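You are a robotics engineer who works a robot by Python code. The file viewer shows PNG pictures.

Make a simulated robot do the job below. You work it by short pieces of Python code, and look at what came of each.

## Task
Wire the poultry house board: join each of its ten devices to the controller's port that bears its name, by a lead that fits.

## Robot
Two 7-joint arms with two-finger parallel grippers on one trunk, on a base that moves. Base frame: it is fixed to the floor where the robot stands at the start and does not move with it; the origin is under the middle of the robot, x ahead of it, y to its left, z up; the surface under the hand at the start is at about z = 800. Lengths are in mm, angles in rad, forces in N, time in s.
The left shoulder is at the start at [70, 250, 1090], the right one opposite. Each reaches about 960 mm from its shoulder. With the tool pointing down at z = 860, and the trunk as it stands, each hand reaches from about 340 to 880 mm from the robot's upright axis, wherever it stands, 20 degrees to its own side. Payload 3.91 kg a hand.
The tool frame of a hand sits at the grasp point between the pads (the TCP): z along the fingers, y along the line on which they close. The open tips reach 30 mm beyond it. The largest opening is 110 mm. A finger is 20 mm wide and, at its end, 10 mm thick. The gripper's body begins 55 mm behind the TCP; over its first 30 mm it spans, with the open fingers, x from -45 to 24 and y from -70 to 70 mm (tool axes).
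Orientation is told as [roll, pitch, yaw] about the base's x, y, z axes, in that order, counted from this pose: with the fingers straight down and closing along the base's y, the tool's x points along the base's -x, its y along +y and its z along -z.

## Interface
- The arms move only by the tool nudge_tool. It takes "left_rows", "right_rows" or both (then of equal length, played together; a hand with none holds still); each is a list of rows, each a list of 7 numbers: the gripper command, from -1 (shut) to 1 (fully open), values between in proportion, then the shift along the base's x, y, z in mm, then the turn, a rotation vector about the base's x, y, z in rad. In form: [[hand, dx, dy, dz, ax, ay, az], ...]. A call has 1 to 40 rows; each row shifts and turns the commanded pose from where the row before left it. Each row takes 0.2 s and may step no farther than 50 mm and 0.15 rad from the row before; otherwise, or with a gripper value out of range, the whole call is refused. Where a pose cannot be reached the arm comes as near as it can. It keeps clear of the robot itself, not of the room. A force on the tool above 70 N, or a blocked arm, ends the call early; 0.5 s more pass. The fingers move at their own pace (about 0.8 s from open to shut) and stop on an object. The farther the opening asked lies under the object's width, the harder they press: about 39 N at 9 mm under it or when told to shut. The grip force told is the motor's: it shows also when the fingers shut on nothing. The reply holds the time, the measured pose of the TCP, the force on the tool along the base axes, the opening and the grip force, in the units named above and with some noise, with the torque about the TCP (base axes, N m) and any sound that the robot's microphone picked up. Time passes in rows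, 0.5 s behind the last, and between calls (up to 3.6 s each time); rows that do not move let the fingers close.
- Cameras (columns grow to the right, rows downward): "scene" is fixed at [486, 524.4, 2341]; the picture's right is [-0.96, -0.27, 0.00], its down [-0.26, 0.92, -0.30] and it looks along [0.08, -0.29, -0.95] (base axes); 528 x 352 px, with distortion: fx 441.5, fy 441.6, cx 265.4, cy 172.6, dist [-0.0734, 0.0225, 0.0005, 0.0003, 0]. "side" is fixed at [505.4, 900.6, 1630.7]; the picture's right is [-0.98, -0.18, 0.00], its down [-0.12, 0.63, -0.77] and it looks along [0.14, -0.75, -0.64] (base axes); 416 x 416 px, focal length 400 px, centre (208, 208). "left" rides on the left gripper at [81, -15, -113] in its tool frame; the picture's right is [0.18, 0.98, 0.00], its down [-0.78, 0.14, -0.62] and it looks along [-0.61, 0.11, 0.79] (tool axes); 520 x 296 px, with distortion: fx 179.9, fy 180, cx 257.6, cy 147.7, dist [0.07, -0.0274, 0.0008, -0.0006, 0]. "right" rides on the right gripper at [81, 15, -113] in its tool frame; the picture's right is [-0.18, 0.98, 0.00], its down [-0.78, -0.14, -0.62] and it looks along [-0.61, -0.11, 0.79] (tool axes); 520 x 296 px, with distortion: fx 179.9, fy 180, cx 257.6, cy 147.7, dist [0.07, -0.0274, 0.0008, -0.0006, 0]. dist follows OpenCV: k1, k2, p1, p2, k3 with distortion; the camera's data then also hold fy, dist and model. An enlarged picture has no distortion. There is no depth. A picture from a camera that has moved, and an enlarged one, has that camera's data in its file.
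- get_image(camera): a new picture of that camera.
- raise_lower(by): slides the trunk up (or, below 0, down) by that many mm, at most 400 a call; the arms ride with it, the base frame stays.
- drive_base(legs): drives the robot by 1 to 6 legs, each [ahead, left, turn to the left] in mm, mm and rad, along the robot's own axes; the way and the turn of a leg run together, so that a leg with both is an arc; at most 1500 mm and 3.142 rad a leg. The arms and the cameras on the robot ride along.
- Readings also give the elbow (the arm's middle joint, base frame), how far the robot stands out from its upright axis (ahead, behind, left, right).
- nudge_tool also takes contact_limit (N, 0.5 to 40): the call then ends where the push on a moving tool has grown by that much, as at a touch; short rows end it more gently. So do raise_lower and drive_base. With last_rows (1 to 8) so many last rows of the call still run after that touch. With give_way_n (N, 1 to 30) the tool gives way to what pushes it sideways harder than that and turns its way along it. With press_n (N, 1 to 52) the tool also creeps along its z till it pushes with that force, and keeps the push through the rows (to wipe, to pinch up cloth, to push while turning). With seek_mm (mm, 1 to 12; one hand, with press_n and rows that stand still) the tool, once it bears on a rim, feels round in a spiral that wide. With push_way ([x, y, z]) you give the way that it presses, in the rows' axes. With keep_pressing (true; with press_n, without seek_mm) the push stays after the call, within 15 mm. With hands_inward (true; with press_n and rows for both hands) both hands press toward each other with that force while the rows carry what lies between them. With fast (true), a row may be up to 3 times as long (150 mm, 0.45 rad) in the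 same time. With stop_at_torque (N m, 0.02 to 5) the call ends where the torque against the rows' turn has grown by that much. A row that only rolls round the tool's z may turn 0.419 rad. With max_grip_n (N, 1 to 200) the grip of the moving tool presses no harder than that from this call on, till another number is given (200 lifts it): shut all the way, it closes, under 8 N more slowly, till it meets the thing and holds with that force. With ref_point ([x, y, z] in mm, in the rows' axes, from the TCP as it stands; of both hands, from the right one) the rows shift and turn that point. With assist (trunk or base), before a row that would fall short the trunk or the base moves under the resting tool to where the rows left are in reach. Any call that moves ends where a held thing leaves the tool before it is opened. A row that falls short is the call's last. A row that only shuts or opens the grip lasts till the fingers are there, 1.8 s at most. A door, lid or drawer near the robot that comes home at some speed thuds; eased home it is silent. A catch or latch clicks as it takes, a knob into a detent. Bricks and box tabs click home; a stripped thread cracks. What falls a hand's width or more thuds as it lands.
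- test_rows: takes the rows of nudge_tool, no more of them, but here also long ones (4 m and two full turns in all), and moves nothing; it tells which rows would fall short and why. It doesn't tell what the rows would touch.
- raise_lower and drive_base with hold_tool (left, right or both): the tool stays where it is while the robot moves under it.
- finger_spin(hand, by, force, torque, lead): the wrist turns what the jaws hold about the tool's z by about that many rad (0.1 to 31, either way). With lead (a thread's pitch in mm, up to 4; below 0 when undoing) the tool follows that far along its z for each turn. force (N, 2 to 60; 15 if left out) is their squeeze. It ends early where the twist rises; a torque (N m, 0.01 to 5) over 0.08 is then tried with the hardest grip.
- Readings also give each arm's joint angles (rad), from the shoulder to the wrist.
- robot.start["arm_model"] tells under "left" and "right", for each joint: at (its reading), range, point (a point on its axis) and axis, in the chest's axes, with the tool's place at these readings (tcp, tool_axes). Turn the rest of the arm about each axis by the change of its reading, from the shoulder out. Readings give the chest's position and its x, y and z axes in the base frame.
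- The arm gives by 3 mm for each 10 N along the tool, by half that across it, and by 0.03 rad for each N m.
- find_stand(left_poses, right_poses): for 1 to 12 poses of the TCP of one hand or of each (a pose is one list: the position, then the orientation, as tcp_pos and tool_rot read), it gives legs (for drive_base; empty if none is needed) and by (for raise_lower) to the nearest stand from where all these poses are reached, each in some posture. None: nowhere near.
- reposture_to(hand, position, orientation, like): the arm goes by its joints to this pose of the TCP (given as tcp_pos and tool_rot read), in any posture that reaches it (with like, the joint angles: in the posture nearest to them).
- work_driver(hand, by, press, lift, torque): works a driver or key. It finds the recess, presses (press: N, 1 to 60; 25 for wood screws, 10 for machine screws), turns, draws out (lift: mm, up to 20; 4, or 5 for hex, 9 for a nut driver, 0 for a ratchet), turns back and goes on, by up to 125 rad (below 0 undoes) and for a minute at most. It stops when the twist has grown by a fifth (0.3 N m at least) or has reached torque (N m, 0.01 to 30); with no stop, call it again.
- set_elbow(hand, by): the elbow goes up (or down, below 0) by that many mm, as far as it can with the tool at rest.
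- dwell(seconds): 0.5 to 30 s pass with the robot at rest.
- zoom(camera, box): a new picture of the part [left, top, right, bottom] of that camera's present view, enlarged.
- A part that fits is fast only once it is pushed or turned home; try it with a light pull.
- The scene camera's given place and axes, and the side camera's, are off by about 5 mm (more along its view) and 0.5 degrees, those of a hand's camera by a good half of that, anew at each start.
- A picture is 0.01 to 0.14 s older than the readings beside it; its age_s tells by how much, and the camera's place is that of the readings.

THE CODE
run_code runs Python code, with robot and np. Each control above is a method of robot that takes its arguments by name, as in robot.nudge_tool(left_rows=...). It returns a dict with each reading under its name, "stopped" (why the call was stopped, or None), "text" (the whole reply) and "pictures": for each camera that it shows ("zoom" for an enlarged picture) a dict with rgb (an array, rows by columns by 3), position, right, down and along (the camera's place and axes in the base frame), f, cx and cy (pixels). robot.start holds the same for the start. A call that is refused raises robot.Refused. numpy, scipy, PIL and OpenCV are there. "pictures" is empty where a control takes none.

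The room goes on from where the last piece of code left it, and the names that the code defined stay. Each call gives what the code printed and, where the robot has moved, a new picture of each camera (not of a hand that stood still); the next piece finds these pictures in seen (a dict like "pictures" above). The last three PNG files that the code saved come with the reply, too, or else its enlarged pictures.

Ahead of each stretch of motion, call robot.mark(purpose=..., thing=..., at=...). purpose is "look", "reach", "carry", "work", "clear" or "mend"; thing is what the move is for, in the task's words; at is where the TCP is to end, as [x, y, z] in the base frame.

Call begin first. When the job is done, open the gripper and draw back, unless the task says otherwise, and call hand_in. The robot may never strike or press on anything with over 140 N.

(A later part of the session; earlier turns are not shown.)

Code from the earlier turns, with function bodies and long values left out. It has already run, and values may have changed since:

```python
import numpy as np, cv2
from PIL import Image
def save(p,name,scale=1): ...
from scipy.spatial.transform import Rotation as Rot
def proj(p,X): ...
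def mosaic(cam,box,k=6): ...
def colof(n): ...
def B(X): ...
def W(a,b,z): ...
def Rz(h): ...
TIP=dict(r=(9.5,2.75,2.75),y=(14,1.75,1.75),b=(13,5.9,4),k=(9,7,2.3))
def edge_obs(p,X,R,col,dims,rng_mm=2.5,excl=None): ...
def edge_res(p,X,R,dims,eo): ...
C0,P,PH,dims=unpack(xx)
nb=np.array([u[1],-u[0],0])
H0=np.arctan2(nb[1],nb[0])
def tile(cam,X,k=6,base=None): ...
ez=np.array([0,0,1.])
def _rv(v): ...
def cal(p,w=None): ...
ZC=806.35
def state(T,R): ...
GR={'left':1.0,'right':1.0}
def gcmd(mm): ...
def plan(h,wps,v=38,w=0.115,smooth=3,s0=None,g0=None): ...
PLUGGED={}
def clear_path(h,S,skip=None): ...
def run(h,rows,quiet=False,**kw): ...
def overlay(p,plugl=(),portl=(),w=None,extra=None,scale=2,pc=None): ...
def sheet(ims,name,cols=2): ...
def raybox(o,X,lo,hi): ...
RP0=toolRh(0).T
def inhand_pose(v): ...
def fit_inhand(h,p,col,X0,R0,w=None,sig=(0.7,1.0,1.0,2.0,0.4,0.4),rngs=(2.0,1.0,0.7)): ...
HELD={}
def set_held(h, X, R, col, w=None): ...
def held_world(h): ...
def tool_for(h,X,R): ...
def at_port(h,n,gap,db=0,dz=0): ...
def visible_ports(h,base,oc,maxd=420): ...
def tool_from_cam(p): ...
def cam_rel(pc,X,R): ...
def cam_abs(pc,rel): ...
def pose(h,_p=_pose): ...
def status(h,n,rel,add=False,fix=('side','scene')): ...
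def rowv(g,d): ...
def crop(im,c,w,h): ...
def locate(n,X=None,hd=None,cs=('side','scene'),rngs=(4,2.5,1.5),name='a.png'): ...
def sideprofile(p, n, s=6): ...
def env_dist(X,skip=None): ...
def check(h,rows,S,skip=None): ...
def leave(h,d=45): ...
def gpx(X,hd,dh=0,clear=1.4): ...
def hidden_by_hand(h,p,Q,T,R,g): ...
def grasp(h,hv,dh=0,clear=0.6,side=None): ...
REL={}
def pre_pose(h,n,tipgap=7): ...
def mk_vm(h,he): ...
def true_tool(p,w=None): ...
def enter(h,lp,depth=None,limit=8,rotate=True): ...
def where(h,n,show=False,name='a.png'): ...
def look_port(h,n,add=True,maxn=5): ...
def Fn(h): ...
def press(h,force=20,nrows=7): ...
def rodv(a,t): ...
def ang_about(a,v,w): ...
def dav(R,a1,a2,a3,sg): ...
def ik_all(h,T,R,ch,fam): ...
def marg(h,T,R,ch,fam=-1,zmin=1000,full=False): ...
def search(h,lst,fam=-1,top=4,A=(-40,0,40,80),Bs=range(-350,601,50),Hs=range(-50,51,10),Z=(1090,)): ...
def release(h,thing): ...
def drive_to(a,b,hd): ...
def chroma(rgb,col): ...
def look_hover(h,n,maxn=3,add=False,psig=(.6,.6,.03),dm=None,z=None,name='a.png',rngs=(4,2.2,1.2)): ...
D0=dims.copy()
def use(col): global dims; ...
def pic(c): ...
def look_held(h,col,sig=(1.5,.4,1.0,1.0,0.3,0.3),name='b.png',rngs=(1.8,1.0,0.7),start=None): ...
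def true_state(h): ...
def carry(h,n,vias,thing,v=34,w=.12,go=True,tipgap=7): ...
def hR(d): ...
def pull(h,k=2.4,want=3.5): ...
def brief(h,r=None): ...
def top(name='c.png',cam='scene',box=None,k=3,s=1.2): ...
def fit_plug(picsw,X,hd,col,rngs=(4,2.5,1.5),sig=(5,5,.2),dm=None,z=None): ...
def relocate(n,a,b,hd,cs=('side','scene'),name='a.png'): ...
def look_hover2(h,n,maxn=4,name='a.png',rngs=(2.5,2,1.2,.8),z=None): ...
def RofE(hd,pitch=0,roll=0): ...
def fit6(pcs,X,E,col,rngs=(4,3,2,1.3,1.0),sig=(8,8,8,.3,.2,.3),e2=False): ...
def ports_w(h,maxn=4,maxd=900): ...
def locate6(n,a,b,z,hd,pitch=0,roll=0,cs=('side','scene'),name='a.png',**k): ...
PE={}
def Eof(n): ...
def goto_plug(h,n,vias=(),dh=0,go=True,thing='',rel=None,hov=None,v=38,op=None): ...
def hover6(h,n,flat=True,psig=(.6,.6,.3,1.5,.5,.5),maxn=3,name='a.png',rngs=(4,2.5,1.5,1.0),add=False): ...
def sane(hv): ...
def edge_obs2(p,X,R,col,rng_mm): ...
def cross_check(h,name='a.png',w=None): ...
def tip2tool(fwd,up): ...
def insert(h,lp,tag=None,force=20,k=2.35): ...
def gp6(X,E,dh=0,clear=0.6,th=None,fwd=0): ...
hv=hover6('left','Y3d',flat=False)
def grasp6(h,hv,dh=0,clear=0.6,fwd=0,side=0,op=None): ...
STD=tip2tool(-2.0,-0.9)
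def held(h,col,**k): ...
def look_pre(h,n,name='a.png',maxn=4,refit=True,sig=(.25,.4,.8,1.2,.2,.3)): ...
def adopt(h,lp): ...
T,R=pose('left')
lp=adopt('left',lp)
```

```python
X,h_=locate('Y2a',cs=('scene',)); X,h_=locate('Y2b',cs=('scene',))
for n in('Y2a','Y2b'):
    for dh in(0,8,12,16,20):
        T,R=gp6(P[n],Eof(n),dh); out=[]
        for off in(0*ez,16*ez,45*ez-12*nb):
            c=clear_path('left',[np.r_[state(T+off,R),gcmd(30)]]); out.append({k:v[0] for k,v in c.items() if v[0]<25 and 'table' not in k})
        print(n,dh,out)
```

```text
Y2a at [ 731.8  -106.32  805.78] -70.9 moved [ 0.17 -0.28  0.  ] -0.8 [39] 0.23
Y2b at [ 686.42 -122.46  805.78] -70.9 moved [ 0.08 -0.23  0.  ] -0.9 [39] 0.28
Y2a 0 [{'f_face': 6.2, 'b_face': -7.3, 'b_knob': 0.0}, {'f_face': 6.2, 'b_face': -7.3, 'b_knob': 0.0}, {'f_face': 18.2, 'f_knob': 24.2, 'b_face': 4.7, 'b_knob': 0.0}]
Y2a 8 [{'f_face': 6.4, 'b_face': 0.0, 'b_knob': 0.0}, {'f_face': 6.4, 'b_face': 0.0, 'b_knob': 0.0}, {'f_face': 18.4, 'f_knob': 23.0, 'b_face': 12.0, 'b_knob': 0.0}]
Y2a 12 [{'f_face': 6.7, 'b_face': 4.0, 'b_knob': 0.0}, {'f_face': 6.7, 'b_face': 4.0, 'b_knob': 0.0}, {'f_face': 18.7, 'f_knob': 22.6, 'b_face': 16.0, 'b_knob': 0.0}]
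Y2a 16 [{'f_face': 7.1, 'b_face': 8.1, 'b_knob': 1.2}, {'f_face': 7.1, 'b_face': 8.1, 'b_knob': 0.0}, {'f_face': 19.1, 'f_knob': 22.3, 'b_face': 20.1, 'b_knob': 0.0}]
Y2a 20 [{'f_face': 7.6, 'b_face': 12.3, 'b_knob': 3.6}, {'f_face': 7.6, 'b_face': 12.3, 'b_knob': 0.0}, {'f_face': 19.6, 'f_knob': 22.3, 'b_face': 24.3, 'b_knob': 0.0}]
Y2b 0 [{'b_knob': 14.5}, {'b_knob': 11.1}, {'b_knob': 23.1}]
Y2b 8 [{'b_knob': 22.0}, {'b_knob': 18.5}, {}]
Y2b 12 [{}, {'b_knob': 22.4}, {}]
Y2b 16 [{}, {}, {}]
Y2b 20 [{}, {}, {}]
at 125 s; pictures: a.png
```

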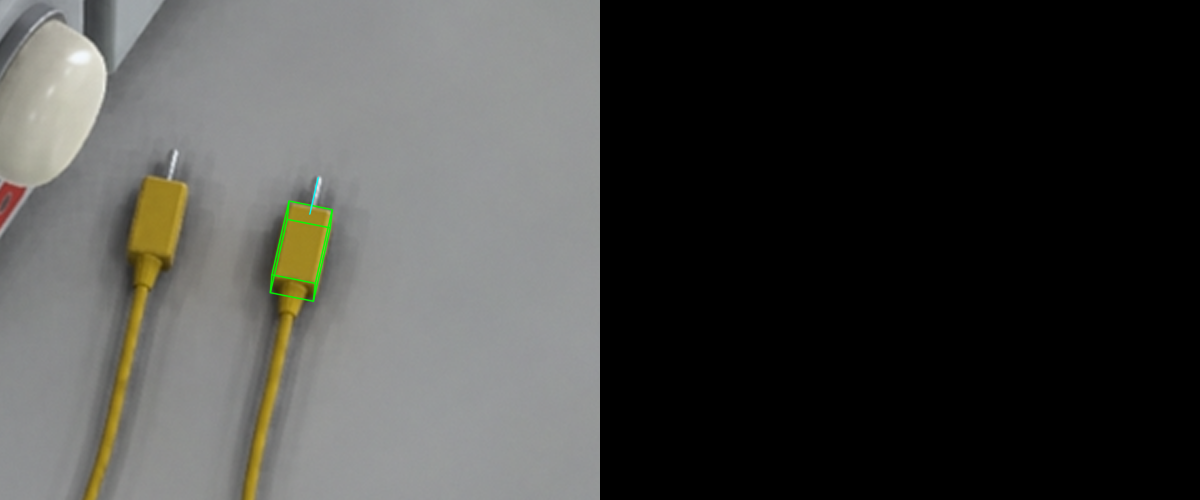

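```python
r=goto_plug('left','Y2b',vias=[(W(610,450,1110),hR(-25)),(W(620,50,990),hR(-62))],dh=4,rel='dHUM',thing='yellow lead for ammonia, first plug',hov=ez*45-nb*8)
hv=hover6('left','Y2b')
if sane(hv):
    r=grasp6('left',hv,dh=4,op=30); ph=held('left','y')
s=tile('side',P['dHUM']-nb*15,6); Image.fromarray(overlay(s,extra=[(P['dHUM']-nb*14.2,Rz(H0),'y')],scale=2)).save('c.png')
```

```text
28 rows; every row is in reach | f_table=46.4@28 f_face=6.2@0 f_knob=16.9@3 b_face=24.5@0 b_knob=15.2@1 | {'q': array([ 1.65,  0.57, -1.86,  1.68,  1.55, -0.62,  0.08]), 'margin': np.float64(0.5), 'elbow_min': 1100, 'err': np.float64(0.0), 'elbow': array([ 474.,  332., 1113.])}
at grasp {'f_table': 1.4, 'b_table': 23.1, 'b_knob': 17.8} margin 0.62
t=132.9 tcp=[ 665.11 -105.3   875.9 ] hd=-66.2 roll=-0.3 tilt=39.6 F=[ 0.4 -0.3  0.1] w=34.0 gf=0.1 q=[ 1.64  0.59 -1.84  1.71  1.53 -0.64  0.1 ] el=[ 471.  335. 1110.]
hover Y2b w [ 0.44 -1.4  -0.49] [ 0.31  0.08 -0.87] ['dLAMP', 'dFAN'] 24 edge px 0.41 plug moved [-0.12  0.1  -0.  ] [-0.49  0.   -0.  ] true-read [ 1.34 -2.06 -0.55]
{'f_table': (0.6, 6), 'b_knob': (15.1, 4)}
t=134.8 tcp=[ 680.4  -103.86  831.9 ] hd=-66.7 roll=0.2 tilt=39.9 F=[ 0.15 -0.16 -0.9 ] w=13.8 gf=39.5 q=[ 1.57  0.56 -1.87  1.63  1.54 -0.57  0.02] el=[ 474.  327. 1088.]
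inhand n 48 rms 0.61 v [ 0.03  0.08 -1.19  0.17  0.14 -0.14] tool [ 1.87 -0.05 30.91] rot vs nominal [-0.17  0.21  0.12]
held: rel [  2.63 -24.01 155.21] plug centre from fingertip centre (fwd,side,up) [-1.97  0.08 -2.09] rot [-0.14  0.17  0.14] tilt 39.89 z-ZC 1.22
at 135 s; pictures: scene, left, side, a.png, b.png, c.png
```

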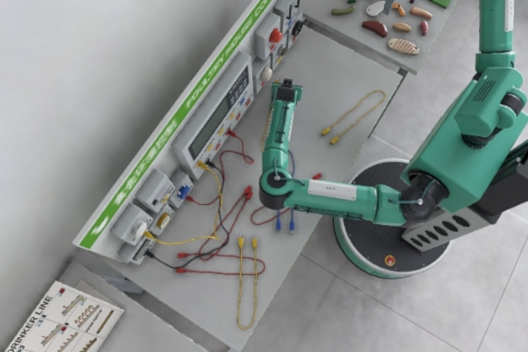

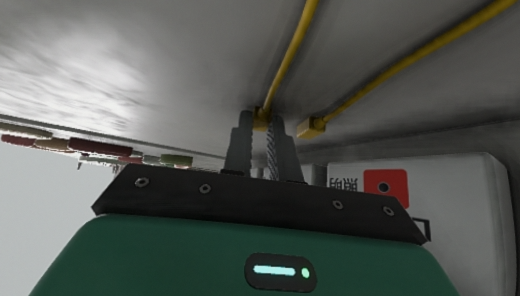

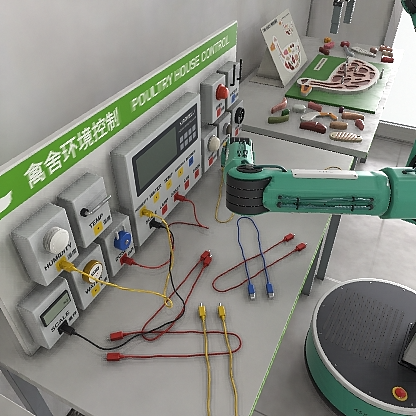

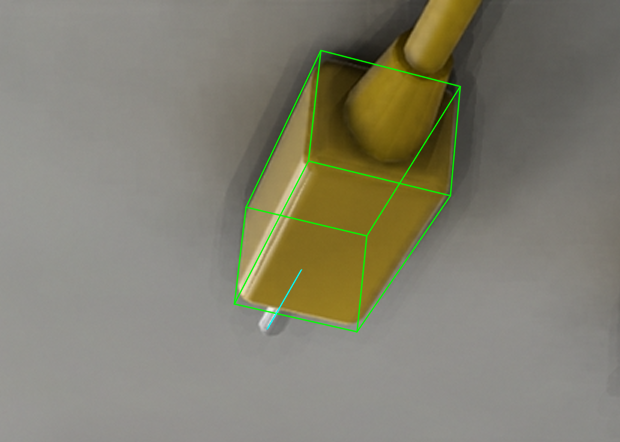

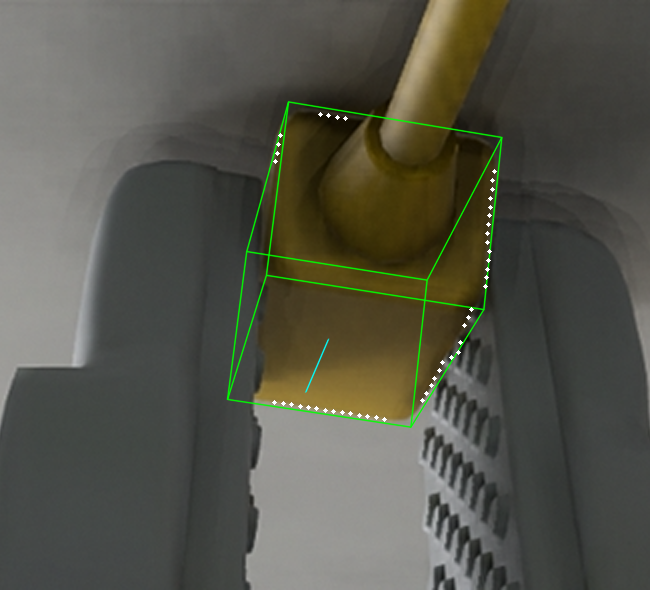

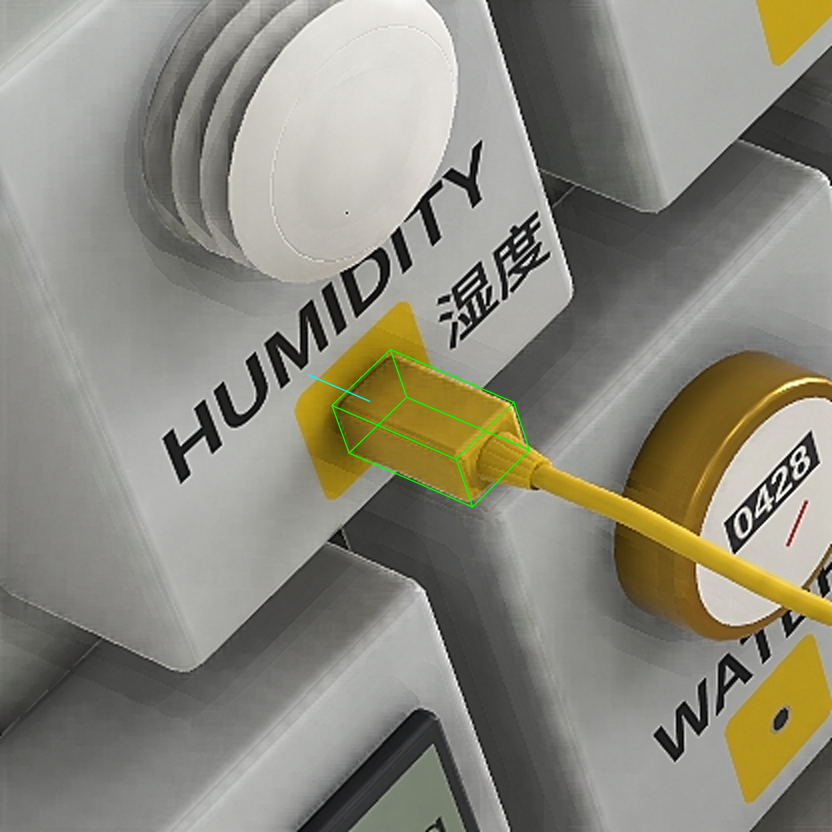

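```python
T,R=pose('left')
rows,S=plan('left',[(T+ez*45-nb*22,R,-1,20),(W(560,-60,1060),hR(-45),-1),(W(450,40,1265),hR(-25),-1)],v=30,s0=true_state('left')); check('left',rows,S)
robot.mark(purpose='carry',thing='yellow lead for ammonia, towing its other plug clear of the board',at=S[-1][:3].tolist())
r=run('left',rows)
ps=top()
```

```text
21 rows; every row is in reach | f_table=2.9@0 f_face=58.1@0 b_table=24.6@0 b_face=40.0@0 b_knob=15.6@0 | {'q': array([ 2.49,  0.89, -1.56,  2.16,  1.87, -1.45,  1.02]), 'margin': np.float64(0.3), 'elbow_min': 1087, 'err': np.float64(0.0), 'elbow': array([ 302.,  445., 1306.])}
t=140.1 tcp=[ 451.32   40.97 1262.8 ] hd=-25.1 roll=-0.4 tilt=40.1 F=[0.71 0.41 1.2 ] w=13.8 gf=39.1 q=[ 2.48  0.89 -1.55  2.17  1.87 -1.45  1.03] el=[ 299.  445. 1303.]
at 140 s; pictures: scene, left, side, c.png
```

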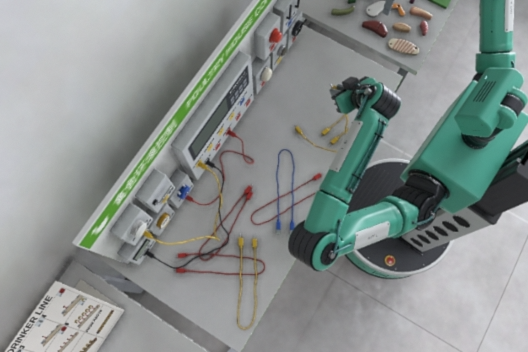

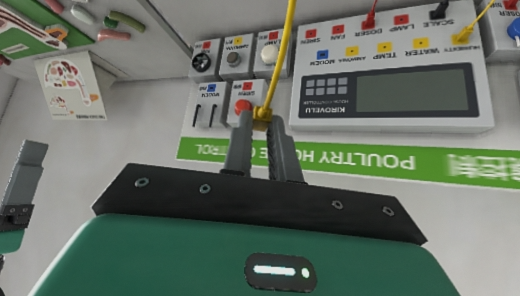

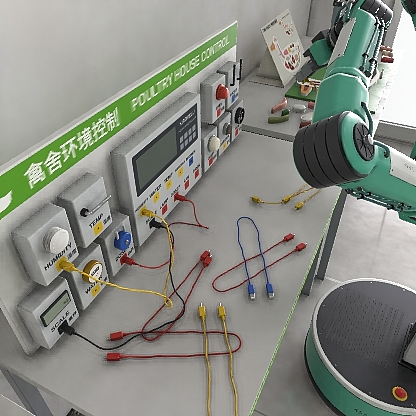

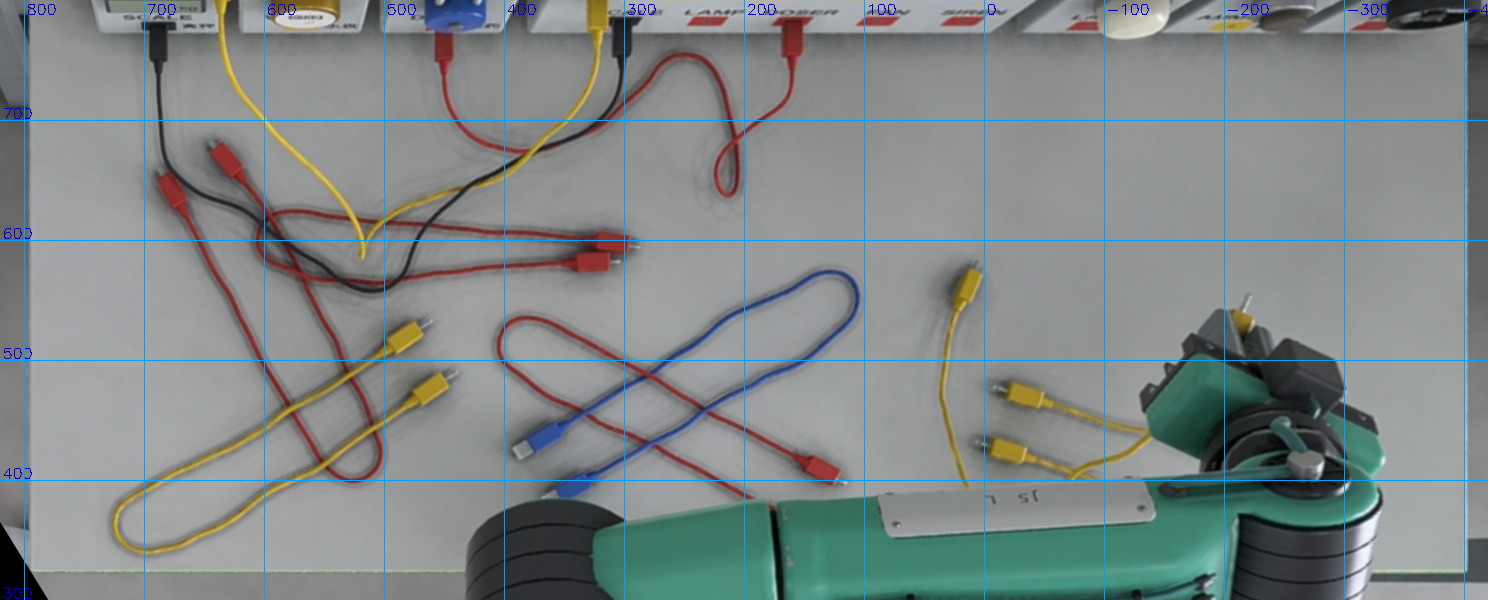

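```python
r=carry('left','cAMM',[(W(520,30,1130),hR(0)),(W(630,100,1000),hR(8))],'yellow lead to the controller AMMONIA port',v=26)
lp=look_pre('left','cAMM')
ps=top()
```

```text
21 rows; every row is in reach | f_face=25.1@21 f_plugged=59.0@21 b_face=42.9@21 | {'q': array([ 1.99,  0.89, -2.09,  1.89,  1.07, -1.02,  1.3 ]), 'margin': np.float64(0.26), 'elbow_min': 1194, 'err': np.float64(0.0), 'elbow': array([ 384.,  439., 1194.])}
t=144.9 tcp=[713.66 144.63 956.9 ] hd=0.3 roll=0.3 tilt=40.1 F=[0.37 0.52 0.2 ] w=13.4 gf=39.3 q=[ 1.98  0.9  -2.07  1.9   1.05 -1.04  1.31] el=[ 384.  441. 1188.]
view [ 0.38 -0.22 -1.72] [-0.56 -1.24  0.06] [('cMODEM', 28), ('cTEMP', 28), ('cFAN', 28), ('cSIREN', 28)] 0.29
inhand n 50 rms 1.22 v [-0.29  0.16  0.22 -1.17  0.16 -1.26] tool [ 3.36 -0.68 30.73] rot vs nominal [-1.42 -1.12  0.37]
tip-port: table fit [-5.8  -0.3  -3.49] refit [-6.09 -0.06 -2.71] rot [ 0.15 -0.06  0.48] [-1.11 -1.24  0.63]
at 145 s; pictures: scene, left, side, a.png, c.png
```

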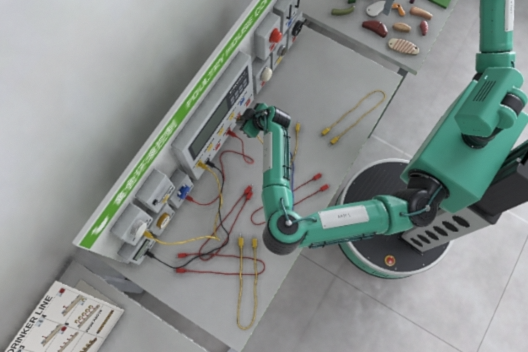

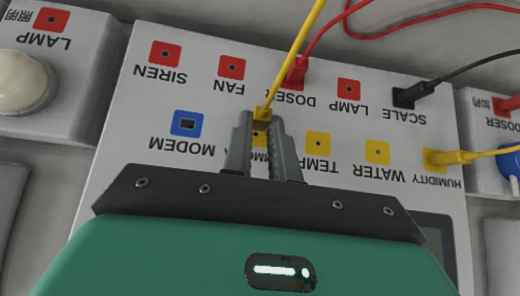

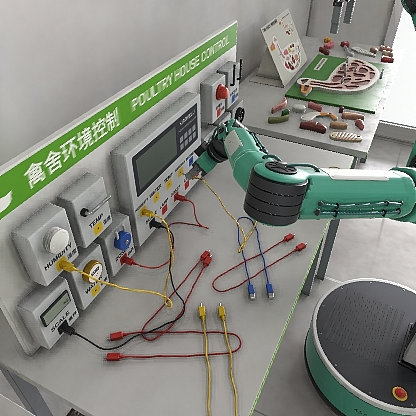

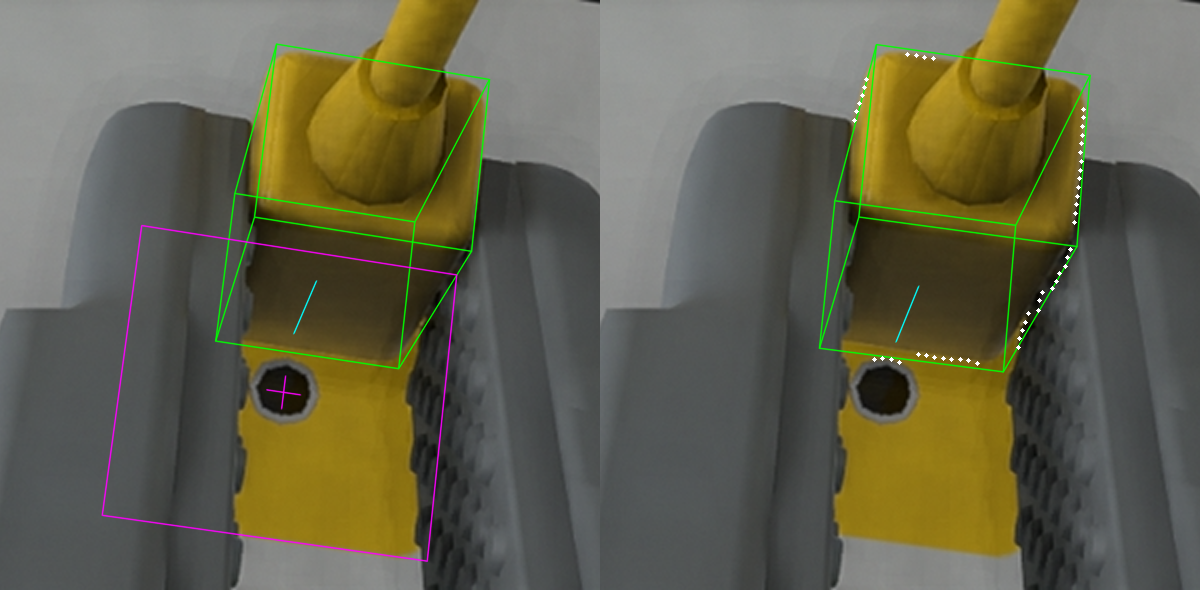

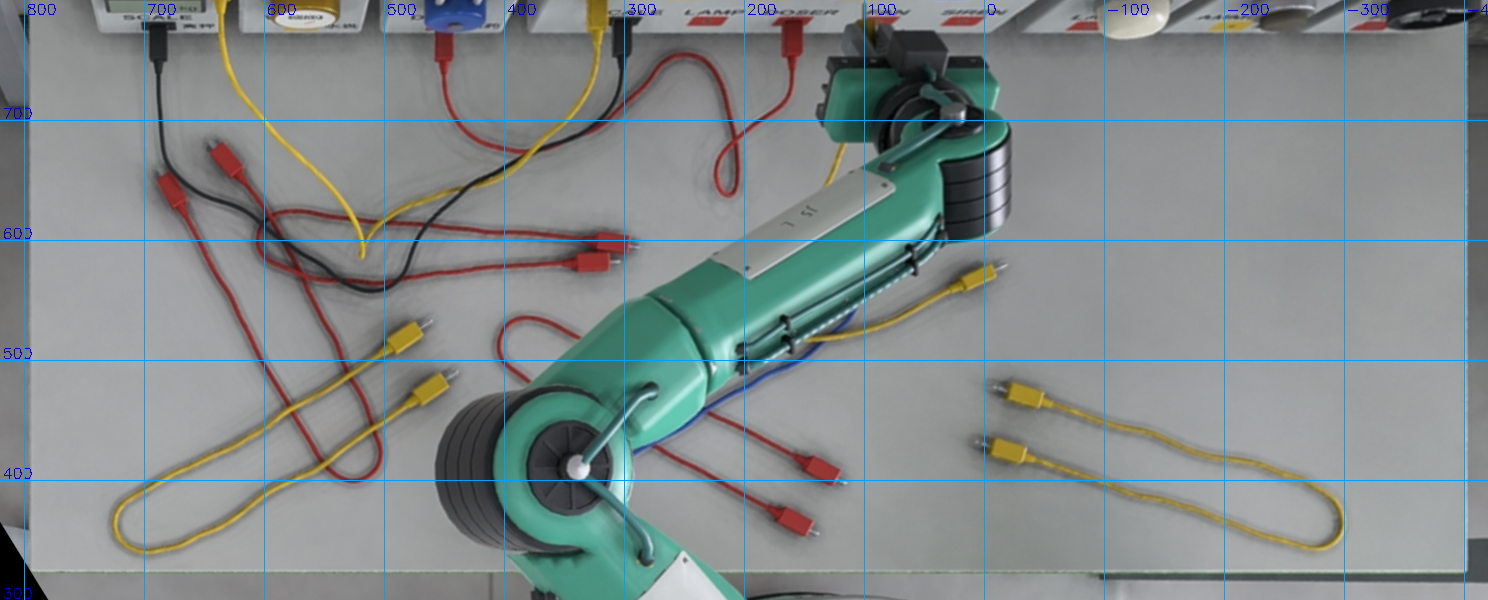

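```python
ok,wh=insert('left',lp,'Y2b')
```

```text
t=148.0 tcp=[727.74 145.2  959.4 ] hd=-0.3 roll=-0.0 tilt=39.9 F=[-0.01 -0.32 -1.1 ] w=13.4 gf=38.9 q=[ 1.98  0.88 -2.08  1.85  1.09 -1.01  1.26] el=[ 386.  438. 1190.]
   !! ['stopped in row 12 (left hand): the force on the tool changed by as much as was asked; the commanded pose now l']
view [ 0.06 -1.2  -1.01] [-0.17 -0.65  0.16] [('cMODEM', 28), ('cTEMP', 28), ('cFAN', 28)] 0.32
front-port [-5.17  0.19 -0.08] tip-port [ 8.83  0.16 -0.13] rot [-0.12  0.19 -0.14]
t=149.5 tcp=[731.83 146.57 960.6 ] hd=-0.2 roll=0.2 tilt=39.2 F=[-18.74   0.8   -1.6 ] w=13.4 gf=39.0 q=[ 1.97  0.86 -2.07  1.81  1.12 -1.01  1.23] el=[ 392.  430. 1194.]
   !! ['heard: snap']
snap True
pulled 9.5 F [-1.13  0.3  -1.6 ] None []
pulled 2.0 F [ 8.14 -0.49 -3.2 ] None []
view [-1.05 -2.38 -0.96] [ 0.58 -1.61 -0.3 ] [('cMODEM', 28), ('cTEMP', 28), ('cFAN', 28)] 0.4
front-port [-0.46  0.14 -0.09] tip-port [13.54  0.13 -0.02] rot [ 0.18 -0.32 -0.04]
HOME
at 152 s; pictures: scene, left, side, a.png
```

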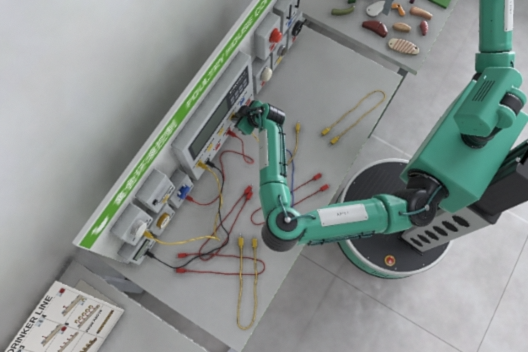

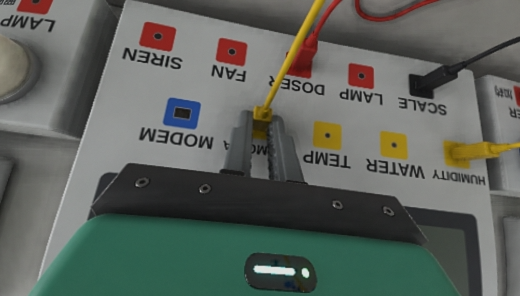

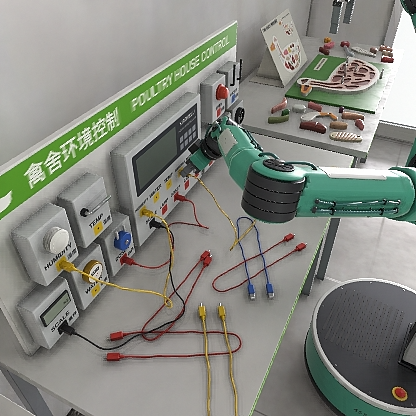

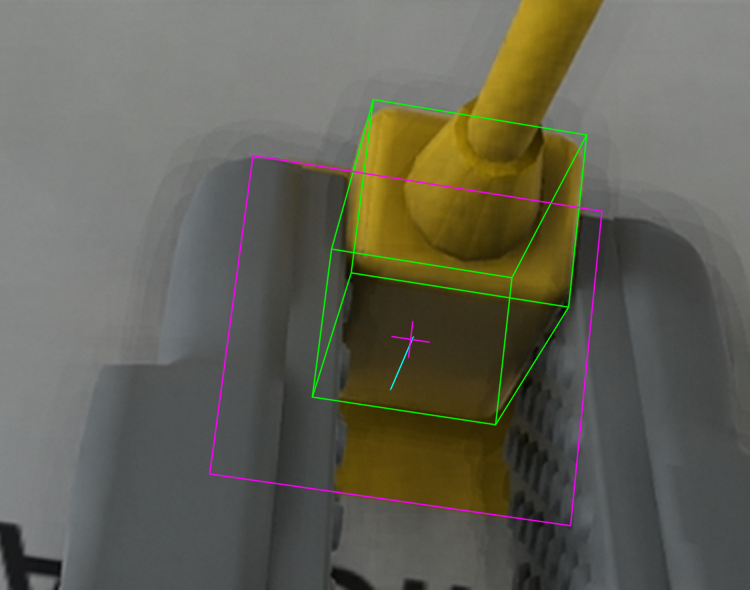

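```python
def insert(h,lp,tag=None,force=20,k=2.3):
    n=lp['n']; col=colof(n); r=enter(h,lp); wh=where(h,n,show=True)
    if wh['dtip'][0]<2.5 or np.hypot(*wh['dtip'][1:])>1.2:
        print('NOT IN'); return False,wh
    ok=press(h,force); print('snap',ok)
    if not ok: return False,where(h,n,show=True)
    f=pull(h,k)
    if f<1.5: f=pull(h,3.8)
    wh=where(h,n,show=True); good=f>1.2 and wh['front'][0]>-2
    if good: PLUGGED[n]=tag
    print('HOME' if good else 'CHECK'); return good,wh
locate6('Y2c',569,5,ZC,-60,cs=('scene','right'),name='a.png',sig=(6,6,3,.3,.2,.5),rngs=(5,4,3,2,1.3,1,.8))
m=mosaic('right',[330,0,500,110],4); save(m,'b.png',1.3)
```

```text
view right [ 0.03 -1.55  1.38] [-0.79  0.22  0.65] ['dFAN', 'dAMM', 'dFAN', 'dAMM', 'cMODEM', 'cSIREN', 'cMODEM', 'cSIREN'] 0.33
fit6 [567.78   7.48 808.2 ] hd,pitch,roll [-66.57  -4.16   9.08] [6, 49] 0.18
at 152 s; pictures: a.png, b.png
```

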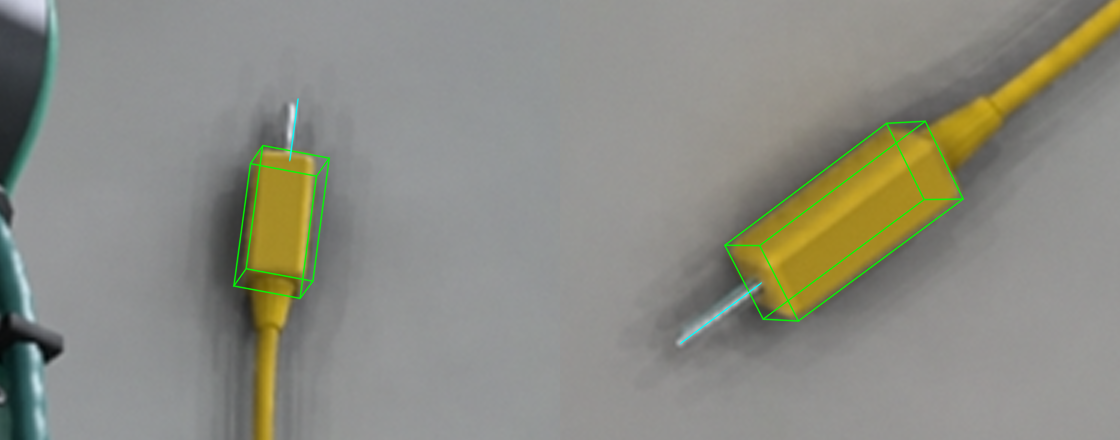

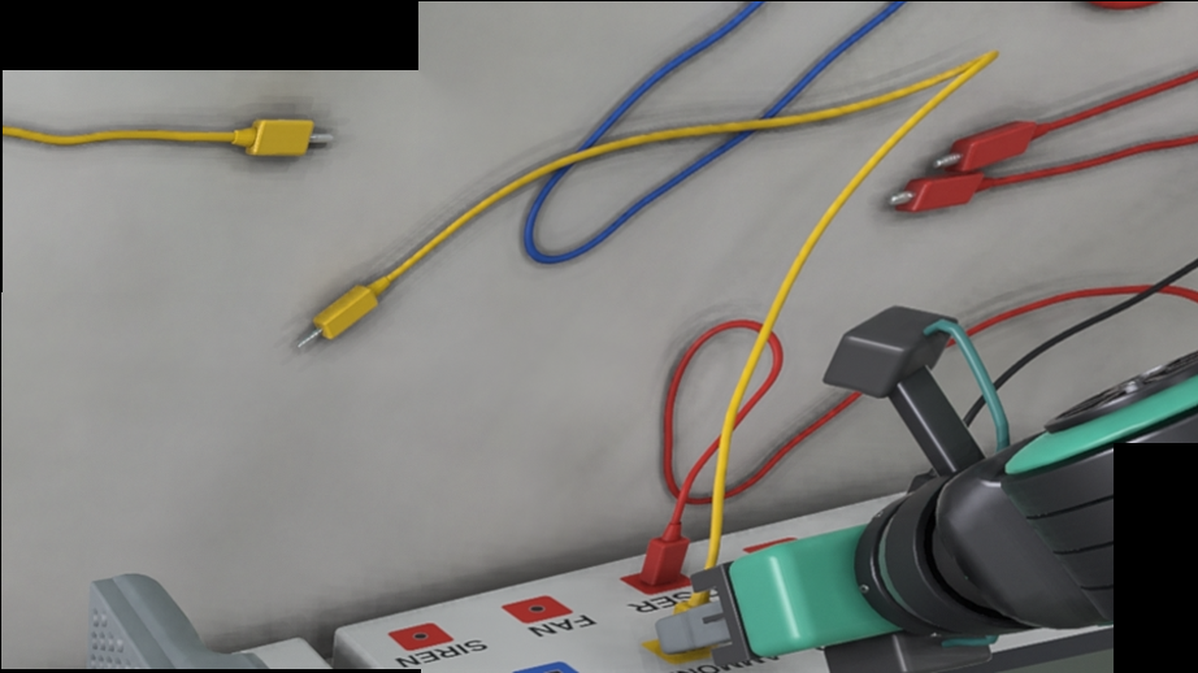

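```python
ZT=ZC-D0[2]/2
def use(col,side=False):
    global dims
    dims=D0[[0,2,1]].copy() if side else D0.copy()
def fit_any(n,a,b,hd,cs=('side','scene','right'),name='a.png',z=None,pitch=0):
    X=W(a,b,ZC+.5 if z is None else z); ps=[tile(c,X,6) for c in cs]; ws=[ports_w(c)[0] if c in('left','right') else None for c in cs]
    pcs=[cal(p,w) for p,w in zip(ps,ws)]; col=colof(n); best=None; use(col)
    import io,contextlib
    for r0 in(0,45,90,-45):
        with contextlib.redirect_stdout(io.StringIO()):
            Xf,E=fit6(pcs,X,np.radians([hd,pitch,r0])+[H0,0,0],col,sig=(6,6,3,.3,.2,.6),rngs=(5,3.5,2.5,1.5,1,.8))
        EO=[edge_obs(pc,Xf,RofE(*E),col,dims,1.2) for pc in pcs]; rs=np.concatenate([edge_res(pc,Xf,RofE(*E),dims,eo) for pc,eo in zip(pcs,EO)])
        sc=np.exp(-(rs/.5)**2).sum(); print(r0,B(Xf),np.degrees(E-[H0,0,0]),[len(e) for e in EO],round(sc,1))
        if best is None or sc>best[0]: best=(sc,Xf,E)
    _,Xf,E=best; rl=(E[2]+np.pi/4)%np.pi-np.pi/4; sd=rl>np.pi/4; E=np.array([E[0],E[1],rl-np.pi/2*sd]); use(col,sd)
    sheet([crop(overlay(p,extra=[(Xf,RofE(*E),col)],scale=3,pc=pc),proj(pc,Xf)*3,520,400) for p,pc in zip(ps,pcs)],name,len(cs))
    P[n]=Xf; PH[n]=E[0]; PE[n]=E; SIDE[n]=sd; print('=>',B(Xf),np.degrees(E-[H0,0,0]),'on its side' if sd else 'flat')
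SIDE={}
fit_any('Y2c',568,7,-62,cs=('scene','right'))
```

```text
view right [ 0.02 -1.55  1.38] [-0.79  0.21  0.66] ['dFAN', 'dAMM', 'dFAN', 'dAMM', 'cMODEM', 'cSIREN', 'cMODEM', 'cSIREN'] 0.33
0 [568.19   7.81 807.5 ] [-65.81  -3.22   6.94] [10, 48] 40.4
45 [567.51   6.86 809.75] [-55.92  15.43  41.5 ] [11, 49] 54.1
90 [568.16   7.9  807.51] [-63.96   0.33  91.08] [38, 49] 84.4
-45 [568.02   7.55 808.23] [-52.07  22.33 -34.39] [9, 50] 55.1
=> [568.16   7.9  807.51] [-63.96   0.33   1.08] on its side
at 152 s; pictures: a.png
```

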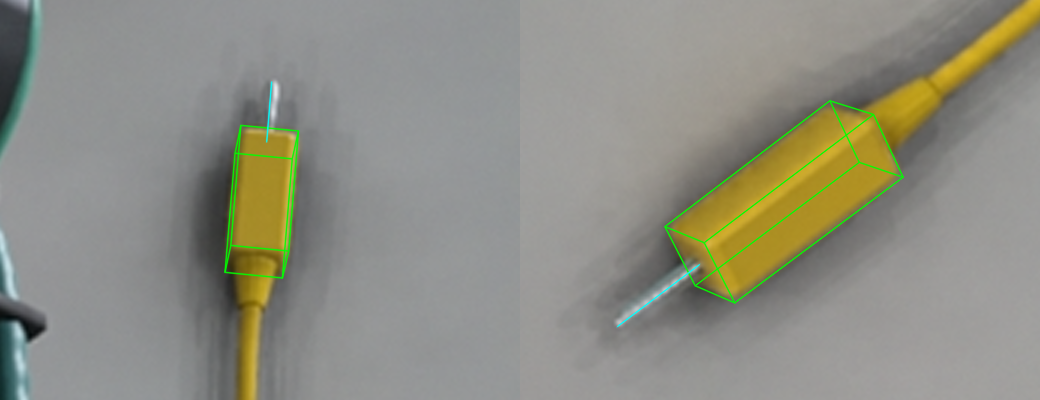

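```python
P['Y2c'][2]=ZT+7.2; PE['Y2c']=np.array([PH['Y2c'],0,0])
r=goto_plug('left','Y2c',vias=[(W(610,50,990),hR(-40))],rel='cAMM',thing='yellow lead for ammonia, second plug')
hv=hover6('left','Y2c',flat=False,psig=(.7,.7,.3,1.5,.7,2))
if sane(hv):
    r=grasp6('left',hv); ph=held('left','y',start=tip2tool(-2,0))
```

```text
16 rows; every row is in reach | f_table=47.5@16 f_face=5.3@0 f_plugged=57.2@0 b_face=23.3@0 | {'q': array([ 1.84,  0.96, -2.11,  2.14,  1.36, -0.54,  0.26]), 'margin': np.float64(0.36), 'elbow_min': 1148, 'err': np.float64(0.0), 'elbow': array([ 380.,  457., 1148.])}
at grasp {'f_table': 2.5, 'b_table': 24.2} margin 0.41
t=156.8 tcp=[558.7   23.49 876.3 ] hd=-64.5 roll=-0.2 tilt=39.6 F=[-0.26 -0.18  0.  ] w=33.6 gf=0.0 q=[ 1.84  0.96 -2.1   2.15  1.37 -0.55  0.25] el=[ 376.  456. 1152.]
hover Y2c w [-0.22 -0.95 -1.37] [ 2.23  0.09 -0.42] ['cFAN', 'cMODEM', 'cSIREN'] 27 edge px 0.31 plug moved [ 0.21  0.07 -0.02] [-0.31 -0.01  1.01] true-read [-0.26 -1.67 -0.07]
{'f_table': (1.7, 6)}
t=158.8 tcp=[561.08  24.27 830.  ] hd=-64.3 roll=0.4 tilt=39.9 F=[ 0.55 -0.47 -0.6 ] w=11.5 gf=39.4 q=[ 1.73  0.95 -2.11  2.11  1.22 -0.49  0.3 ] el=[ 385.  454. 1124.]
inhand n 45 rms 0.61 v [0.01 0.03 0.18 0.37 0.05 0.14] tool [ 0.8  -0.17 26.96] rot vs nominal [0.11 0.34 0.11]
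held: rel [  2.32 -21.83 154.7 ] plug centre from fingertip centre (fwd,side,up) [-1.99  0.03  0.18] rot [0.14 0.37 0.05] tilt 39.97 z-ZC 3.03
at 159 s; pictures: scene, left, side, a.png, b.png
```

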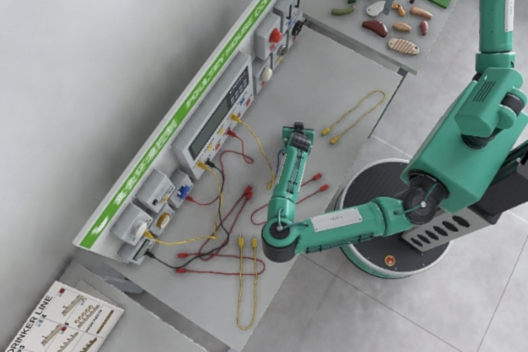

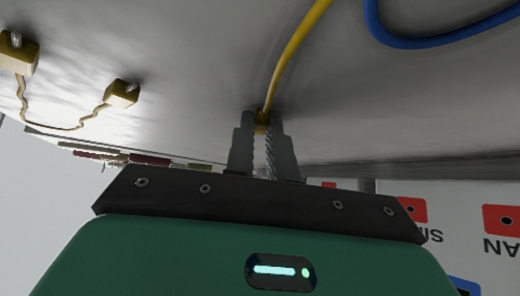

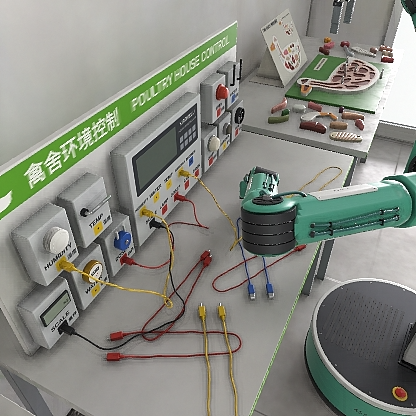

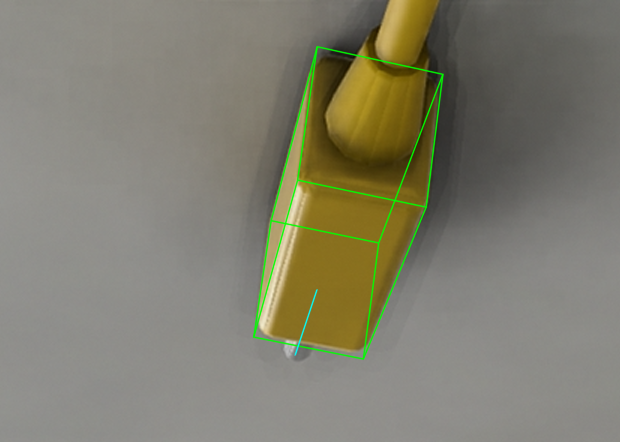

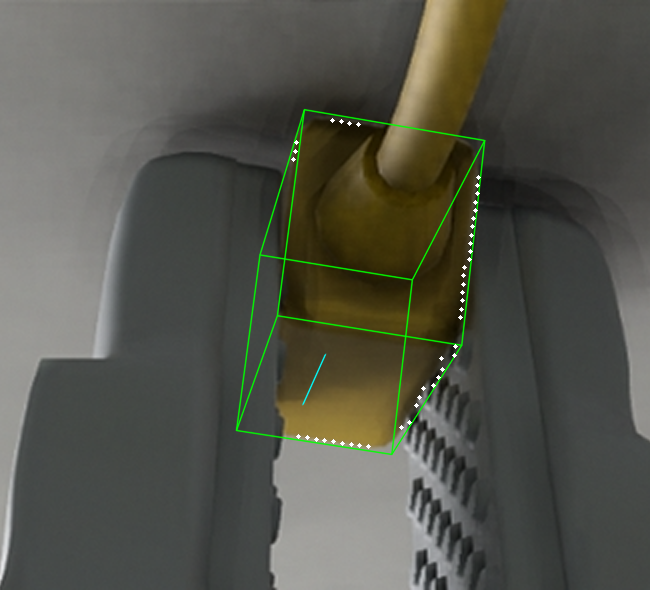

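```python
T,R=pose('left')
r=carry('left','dAMM',[(T+ez*60,R,22),(W(620,-130,905),hR(-15))],'yellow lead to the AMMONIA device port',v=30)
lp=look_pre('left','dAMM')
```

```text
17 rows; every row is in reach | f_table=3.5@0 f_face=25.1@17 f_knob=35.4@17 b_table=25.2@0 b_face=43.0@17 b_knob=32.9@17 | {'q': array([ 1.62,  0.16, -1.84,  1.47,  0.92, -1.26,  1.61]), 'margin': np.float64(0.37), 'elbow_min': 1110, 'err': np.float64(0.0), 'elbow': array([ 508.,  170., 1110.])}
t=163.2 tcp=[ 712.55 -179.97  873.3 ] hd=-0.1 roll=-0.2 tilt=40.6 F=[-0.05  0.19  0.1 ] w=11.3 gf=39.3 q=[ 1.61  0.17 -1.83  1.48  0.9  -1.27  1.61] el=[ 508.  172. 1110.]
view [ 1.2  -1.01 -0.41] [-0.02  0.89 -0.75] [('dFAN', 28), ('dLAMP', 28), ('cSIREN', 28), ('cMODEM', 28)] 0.23
inhand n 47 rms 0.58 v [-0.06 -0.03 -0.22 -1.46  0.1  -0.23] tool [ 1.72 -1.48 29.6 ] rot vs nominal [-0.11 -1.02  0.13]
tip-port: table fit [-6.4  -1.36 -1.37] refit [-6.47 -1.34 -0.89] rot [-0.06 -0.18 -0.1 ] [-0.29 -1.64 -0.01]
at 163 s; pictures: scene, left, side, a.png
```

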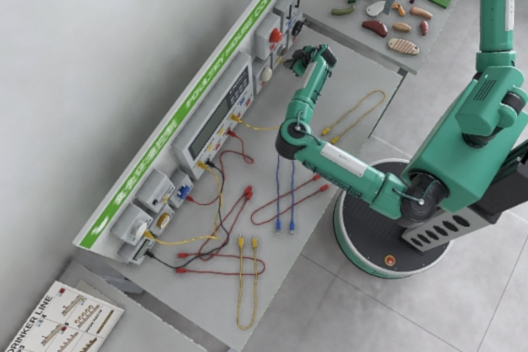

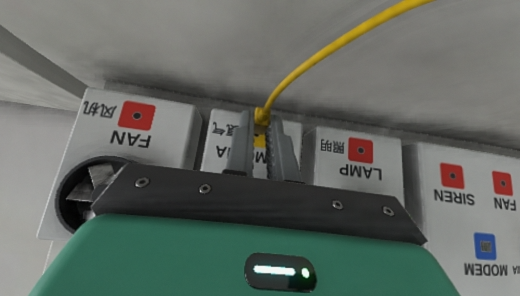

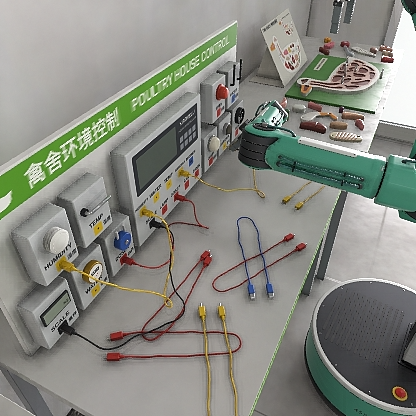

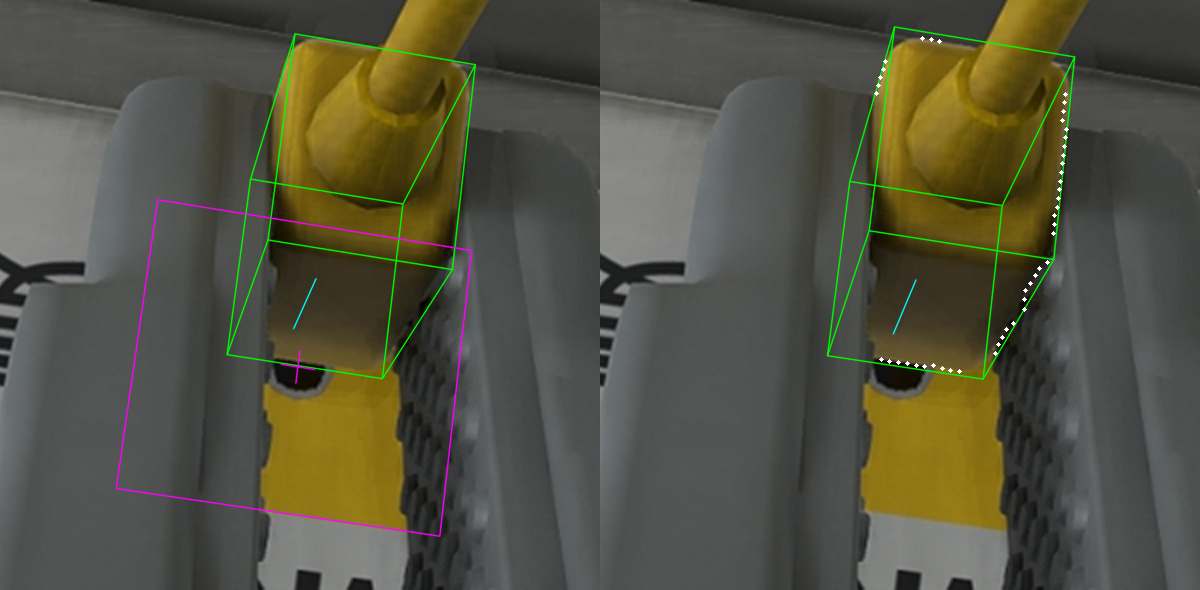

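```python
def blend(h,lp,f=.5):
    a,b=lp,lp['refit']; o=dict(a); mixR=lambda A,B_:A@_rv(f*Rot.from_matrix(A.T@B_).as_rotvec())
    o['X']=a['X']*(1-f)+b['X']*f; o['R']=mixR(a['R'],b['R']); o['tip']=a['tip']*(1-f)+b['tip']*f
    o['rel']=(a['rel'][0]*(1-f)+b['rel'][0]*f,mixR(a['rel'][1],b['rel'][1])); REL[h]=o['rel']; return o
ok,wh=insert('left',blend('left',lp),'Y2a')
ps=top()
```

```text
t=166.1 tcp=[ 727.8  -179.48  875.  ] hd=0.1 roll=-0.0 tilt=39.6 F=[-0.54  0.06 -0.3 ] w=11.3 gf=38.8 q=[ 1.61  0.17 -1.81  1.43  0.93 -1.26  1.56] el=[ 506.  171. 1106.]
   !! ['stopped in row 12 (left hand): the force on the tool changed by as much as was asked; the commanded pose now l']
view [ 0.63 -0.18 -0.8 ] [ 0.38  0.15 -0.67] [('dFAN', 28), ('dLAMP', 28), ('cSIREN', 28)] 0.22
front-port [-5.34  0.05  0.47] tip-port [8.66 0.11 0.46] rot [-0.07  0.06  0.24]
t=167.8 tcp=[ 733.53 -178.78  875.9 ] hd=0.2 roll=0.1 tilt=38.7 F=[-22.07   2.66   0.1 ] w=11.3 gf=38.5 q=[ 1.6   0.16 -1.8   1.39  0.95 -1.25  1.52] el=[ 506.  168. 1105.]
   !! ['heard: snap']
snap True
pulled 11.1 F [ 7.79 -1.42 -0.4 ] None []
view [-0.57 -0.9  -1.73] [-1.4   0.78  0.88] [('dFAN', 28), ('dLAMP', 28), ('cSIREN', 28)] 0.31
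front-port [-0.64  0.01  0.38] tip-port [13.36  0.07  0.45] rot [-0.05 -0.26  0.23]
HOME
at 170 s; pictures: scene, left, side, a.png, c.png
```

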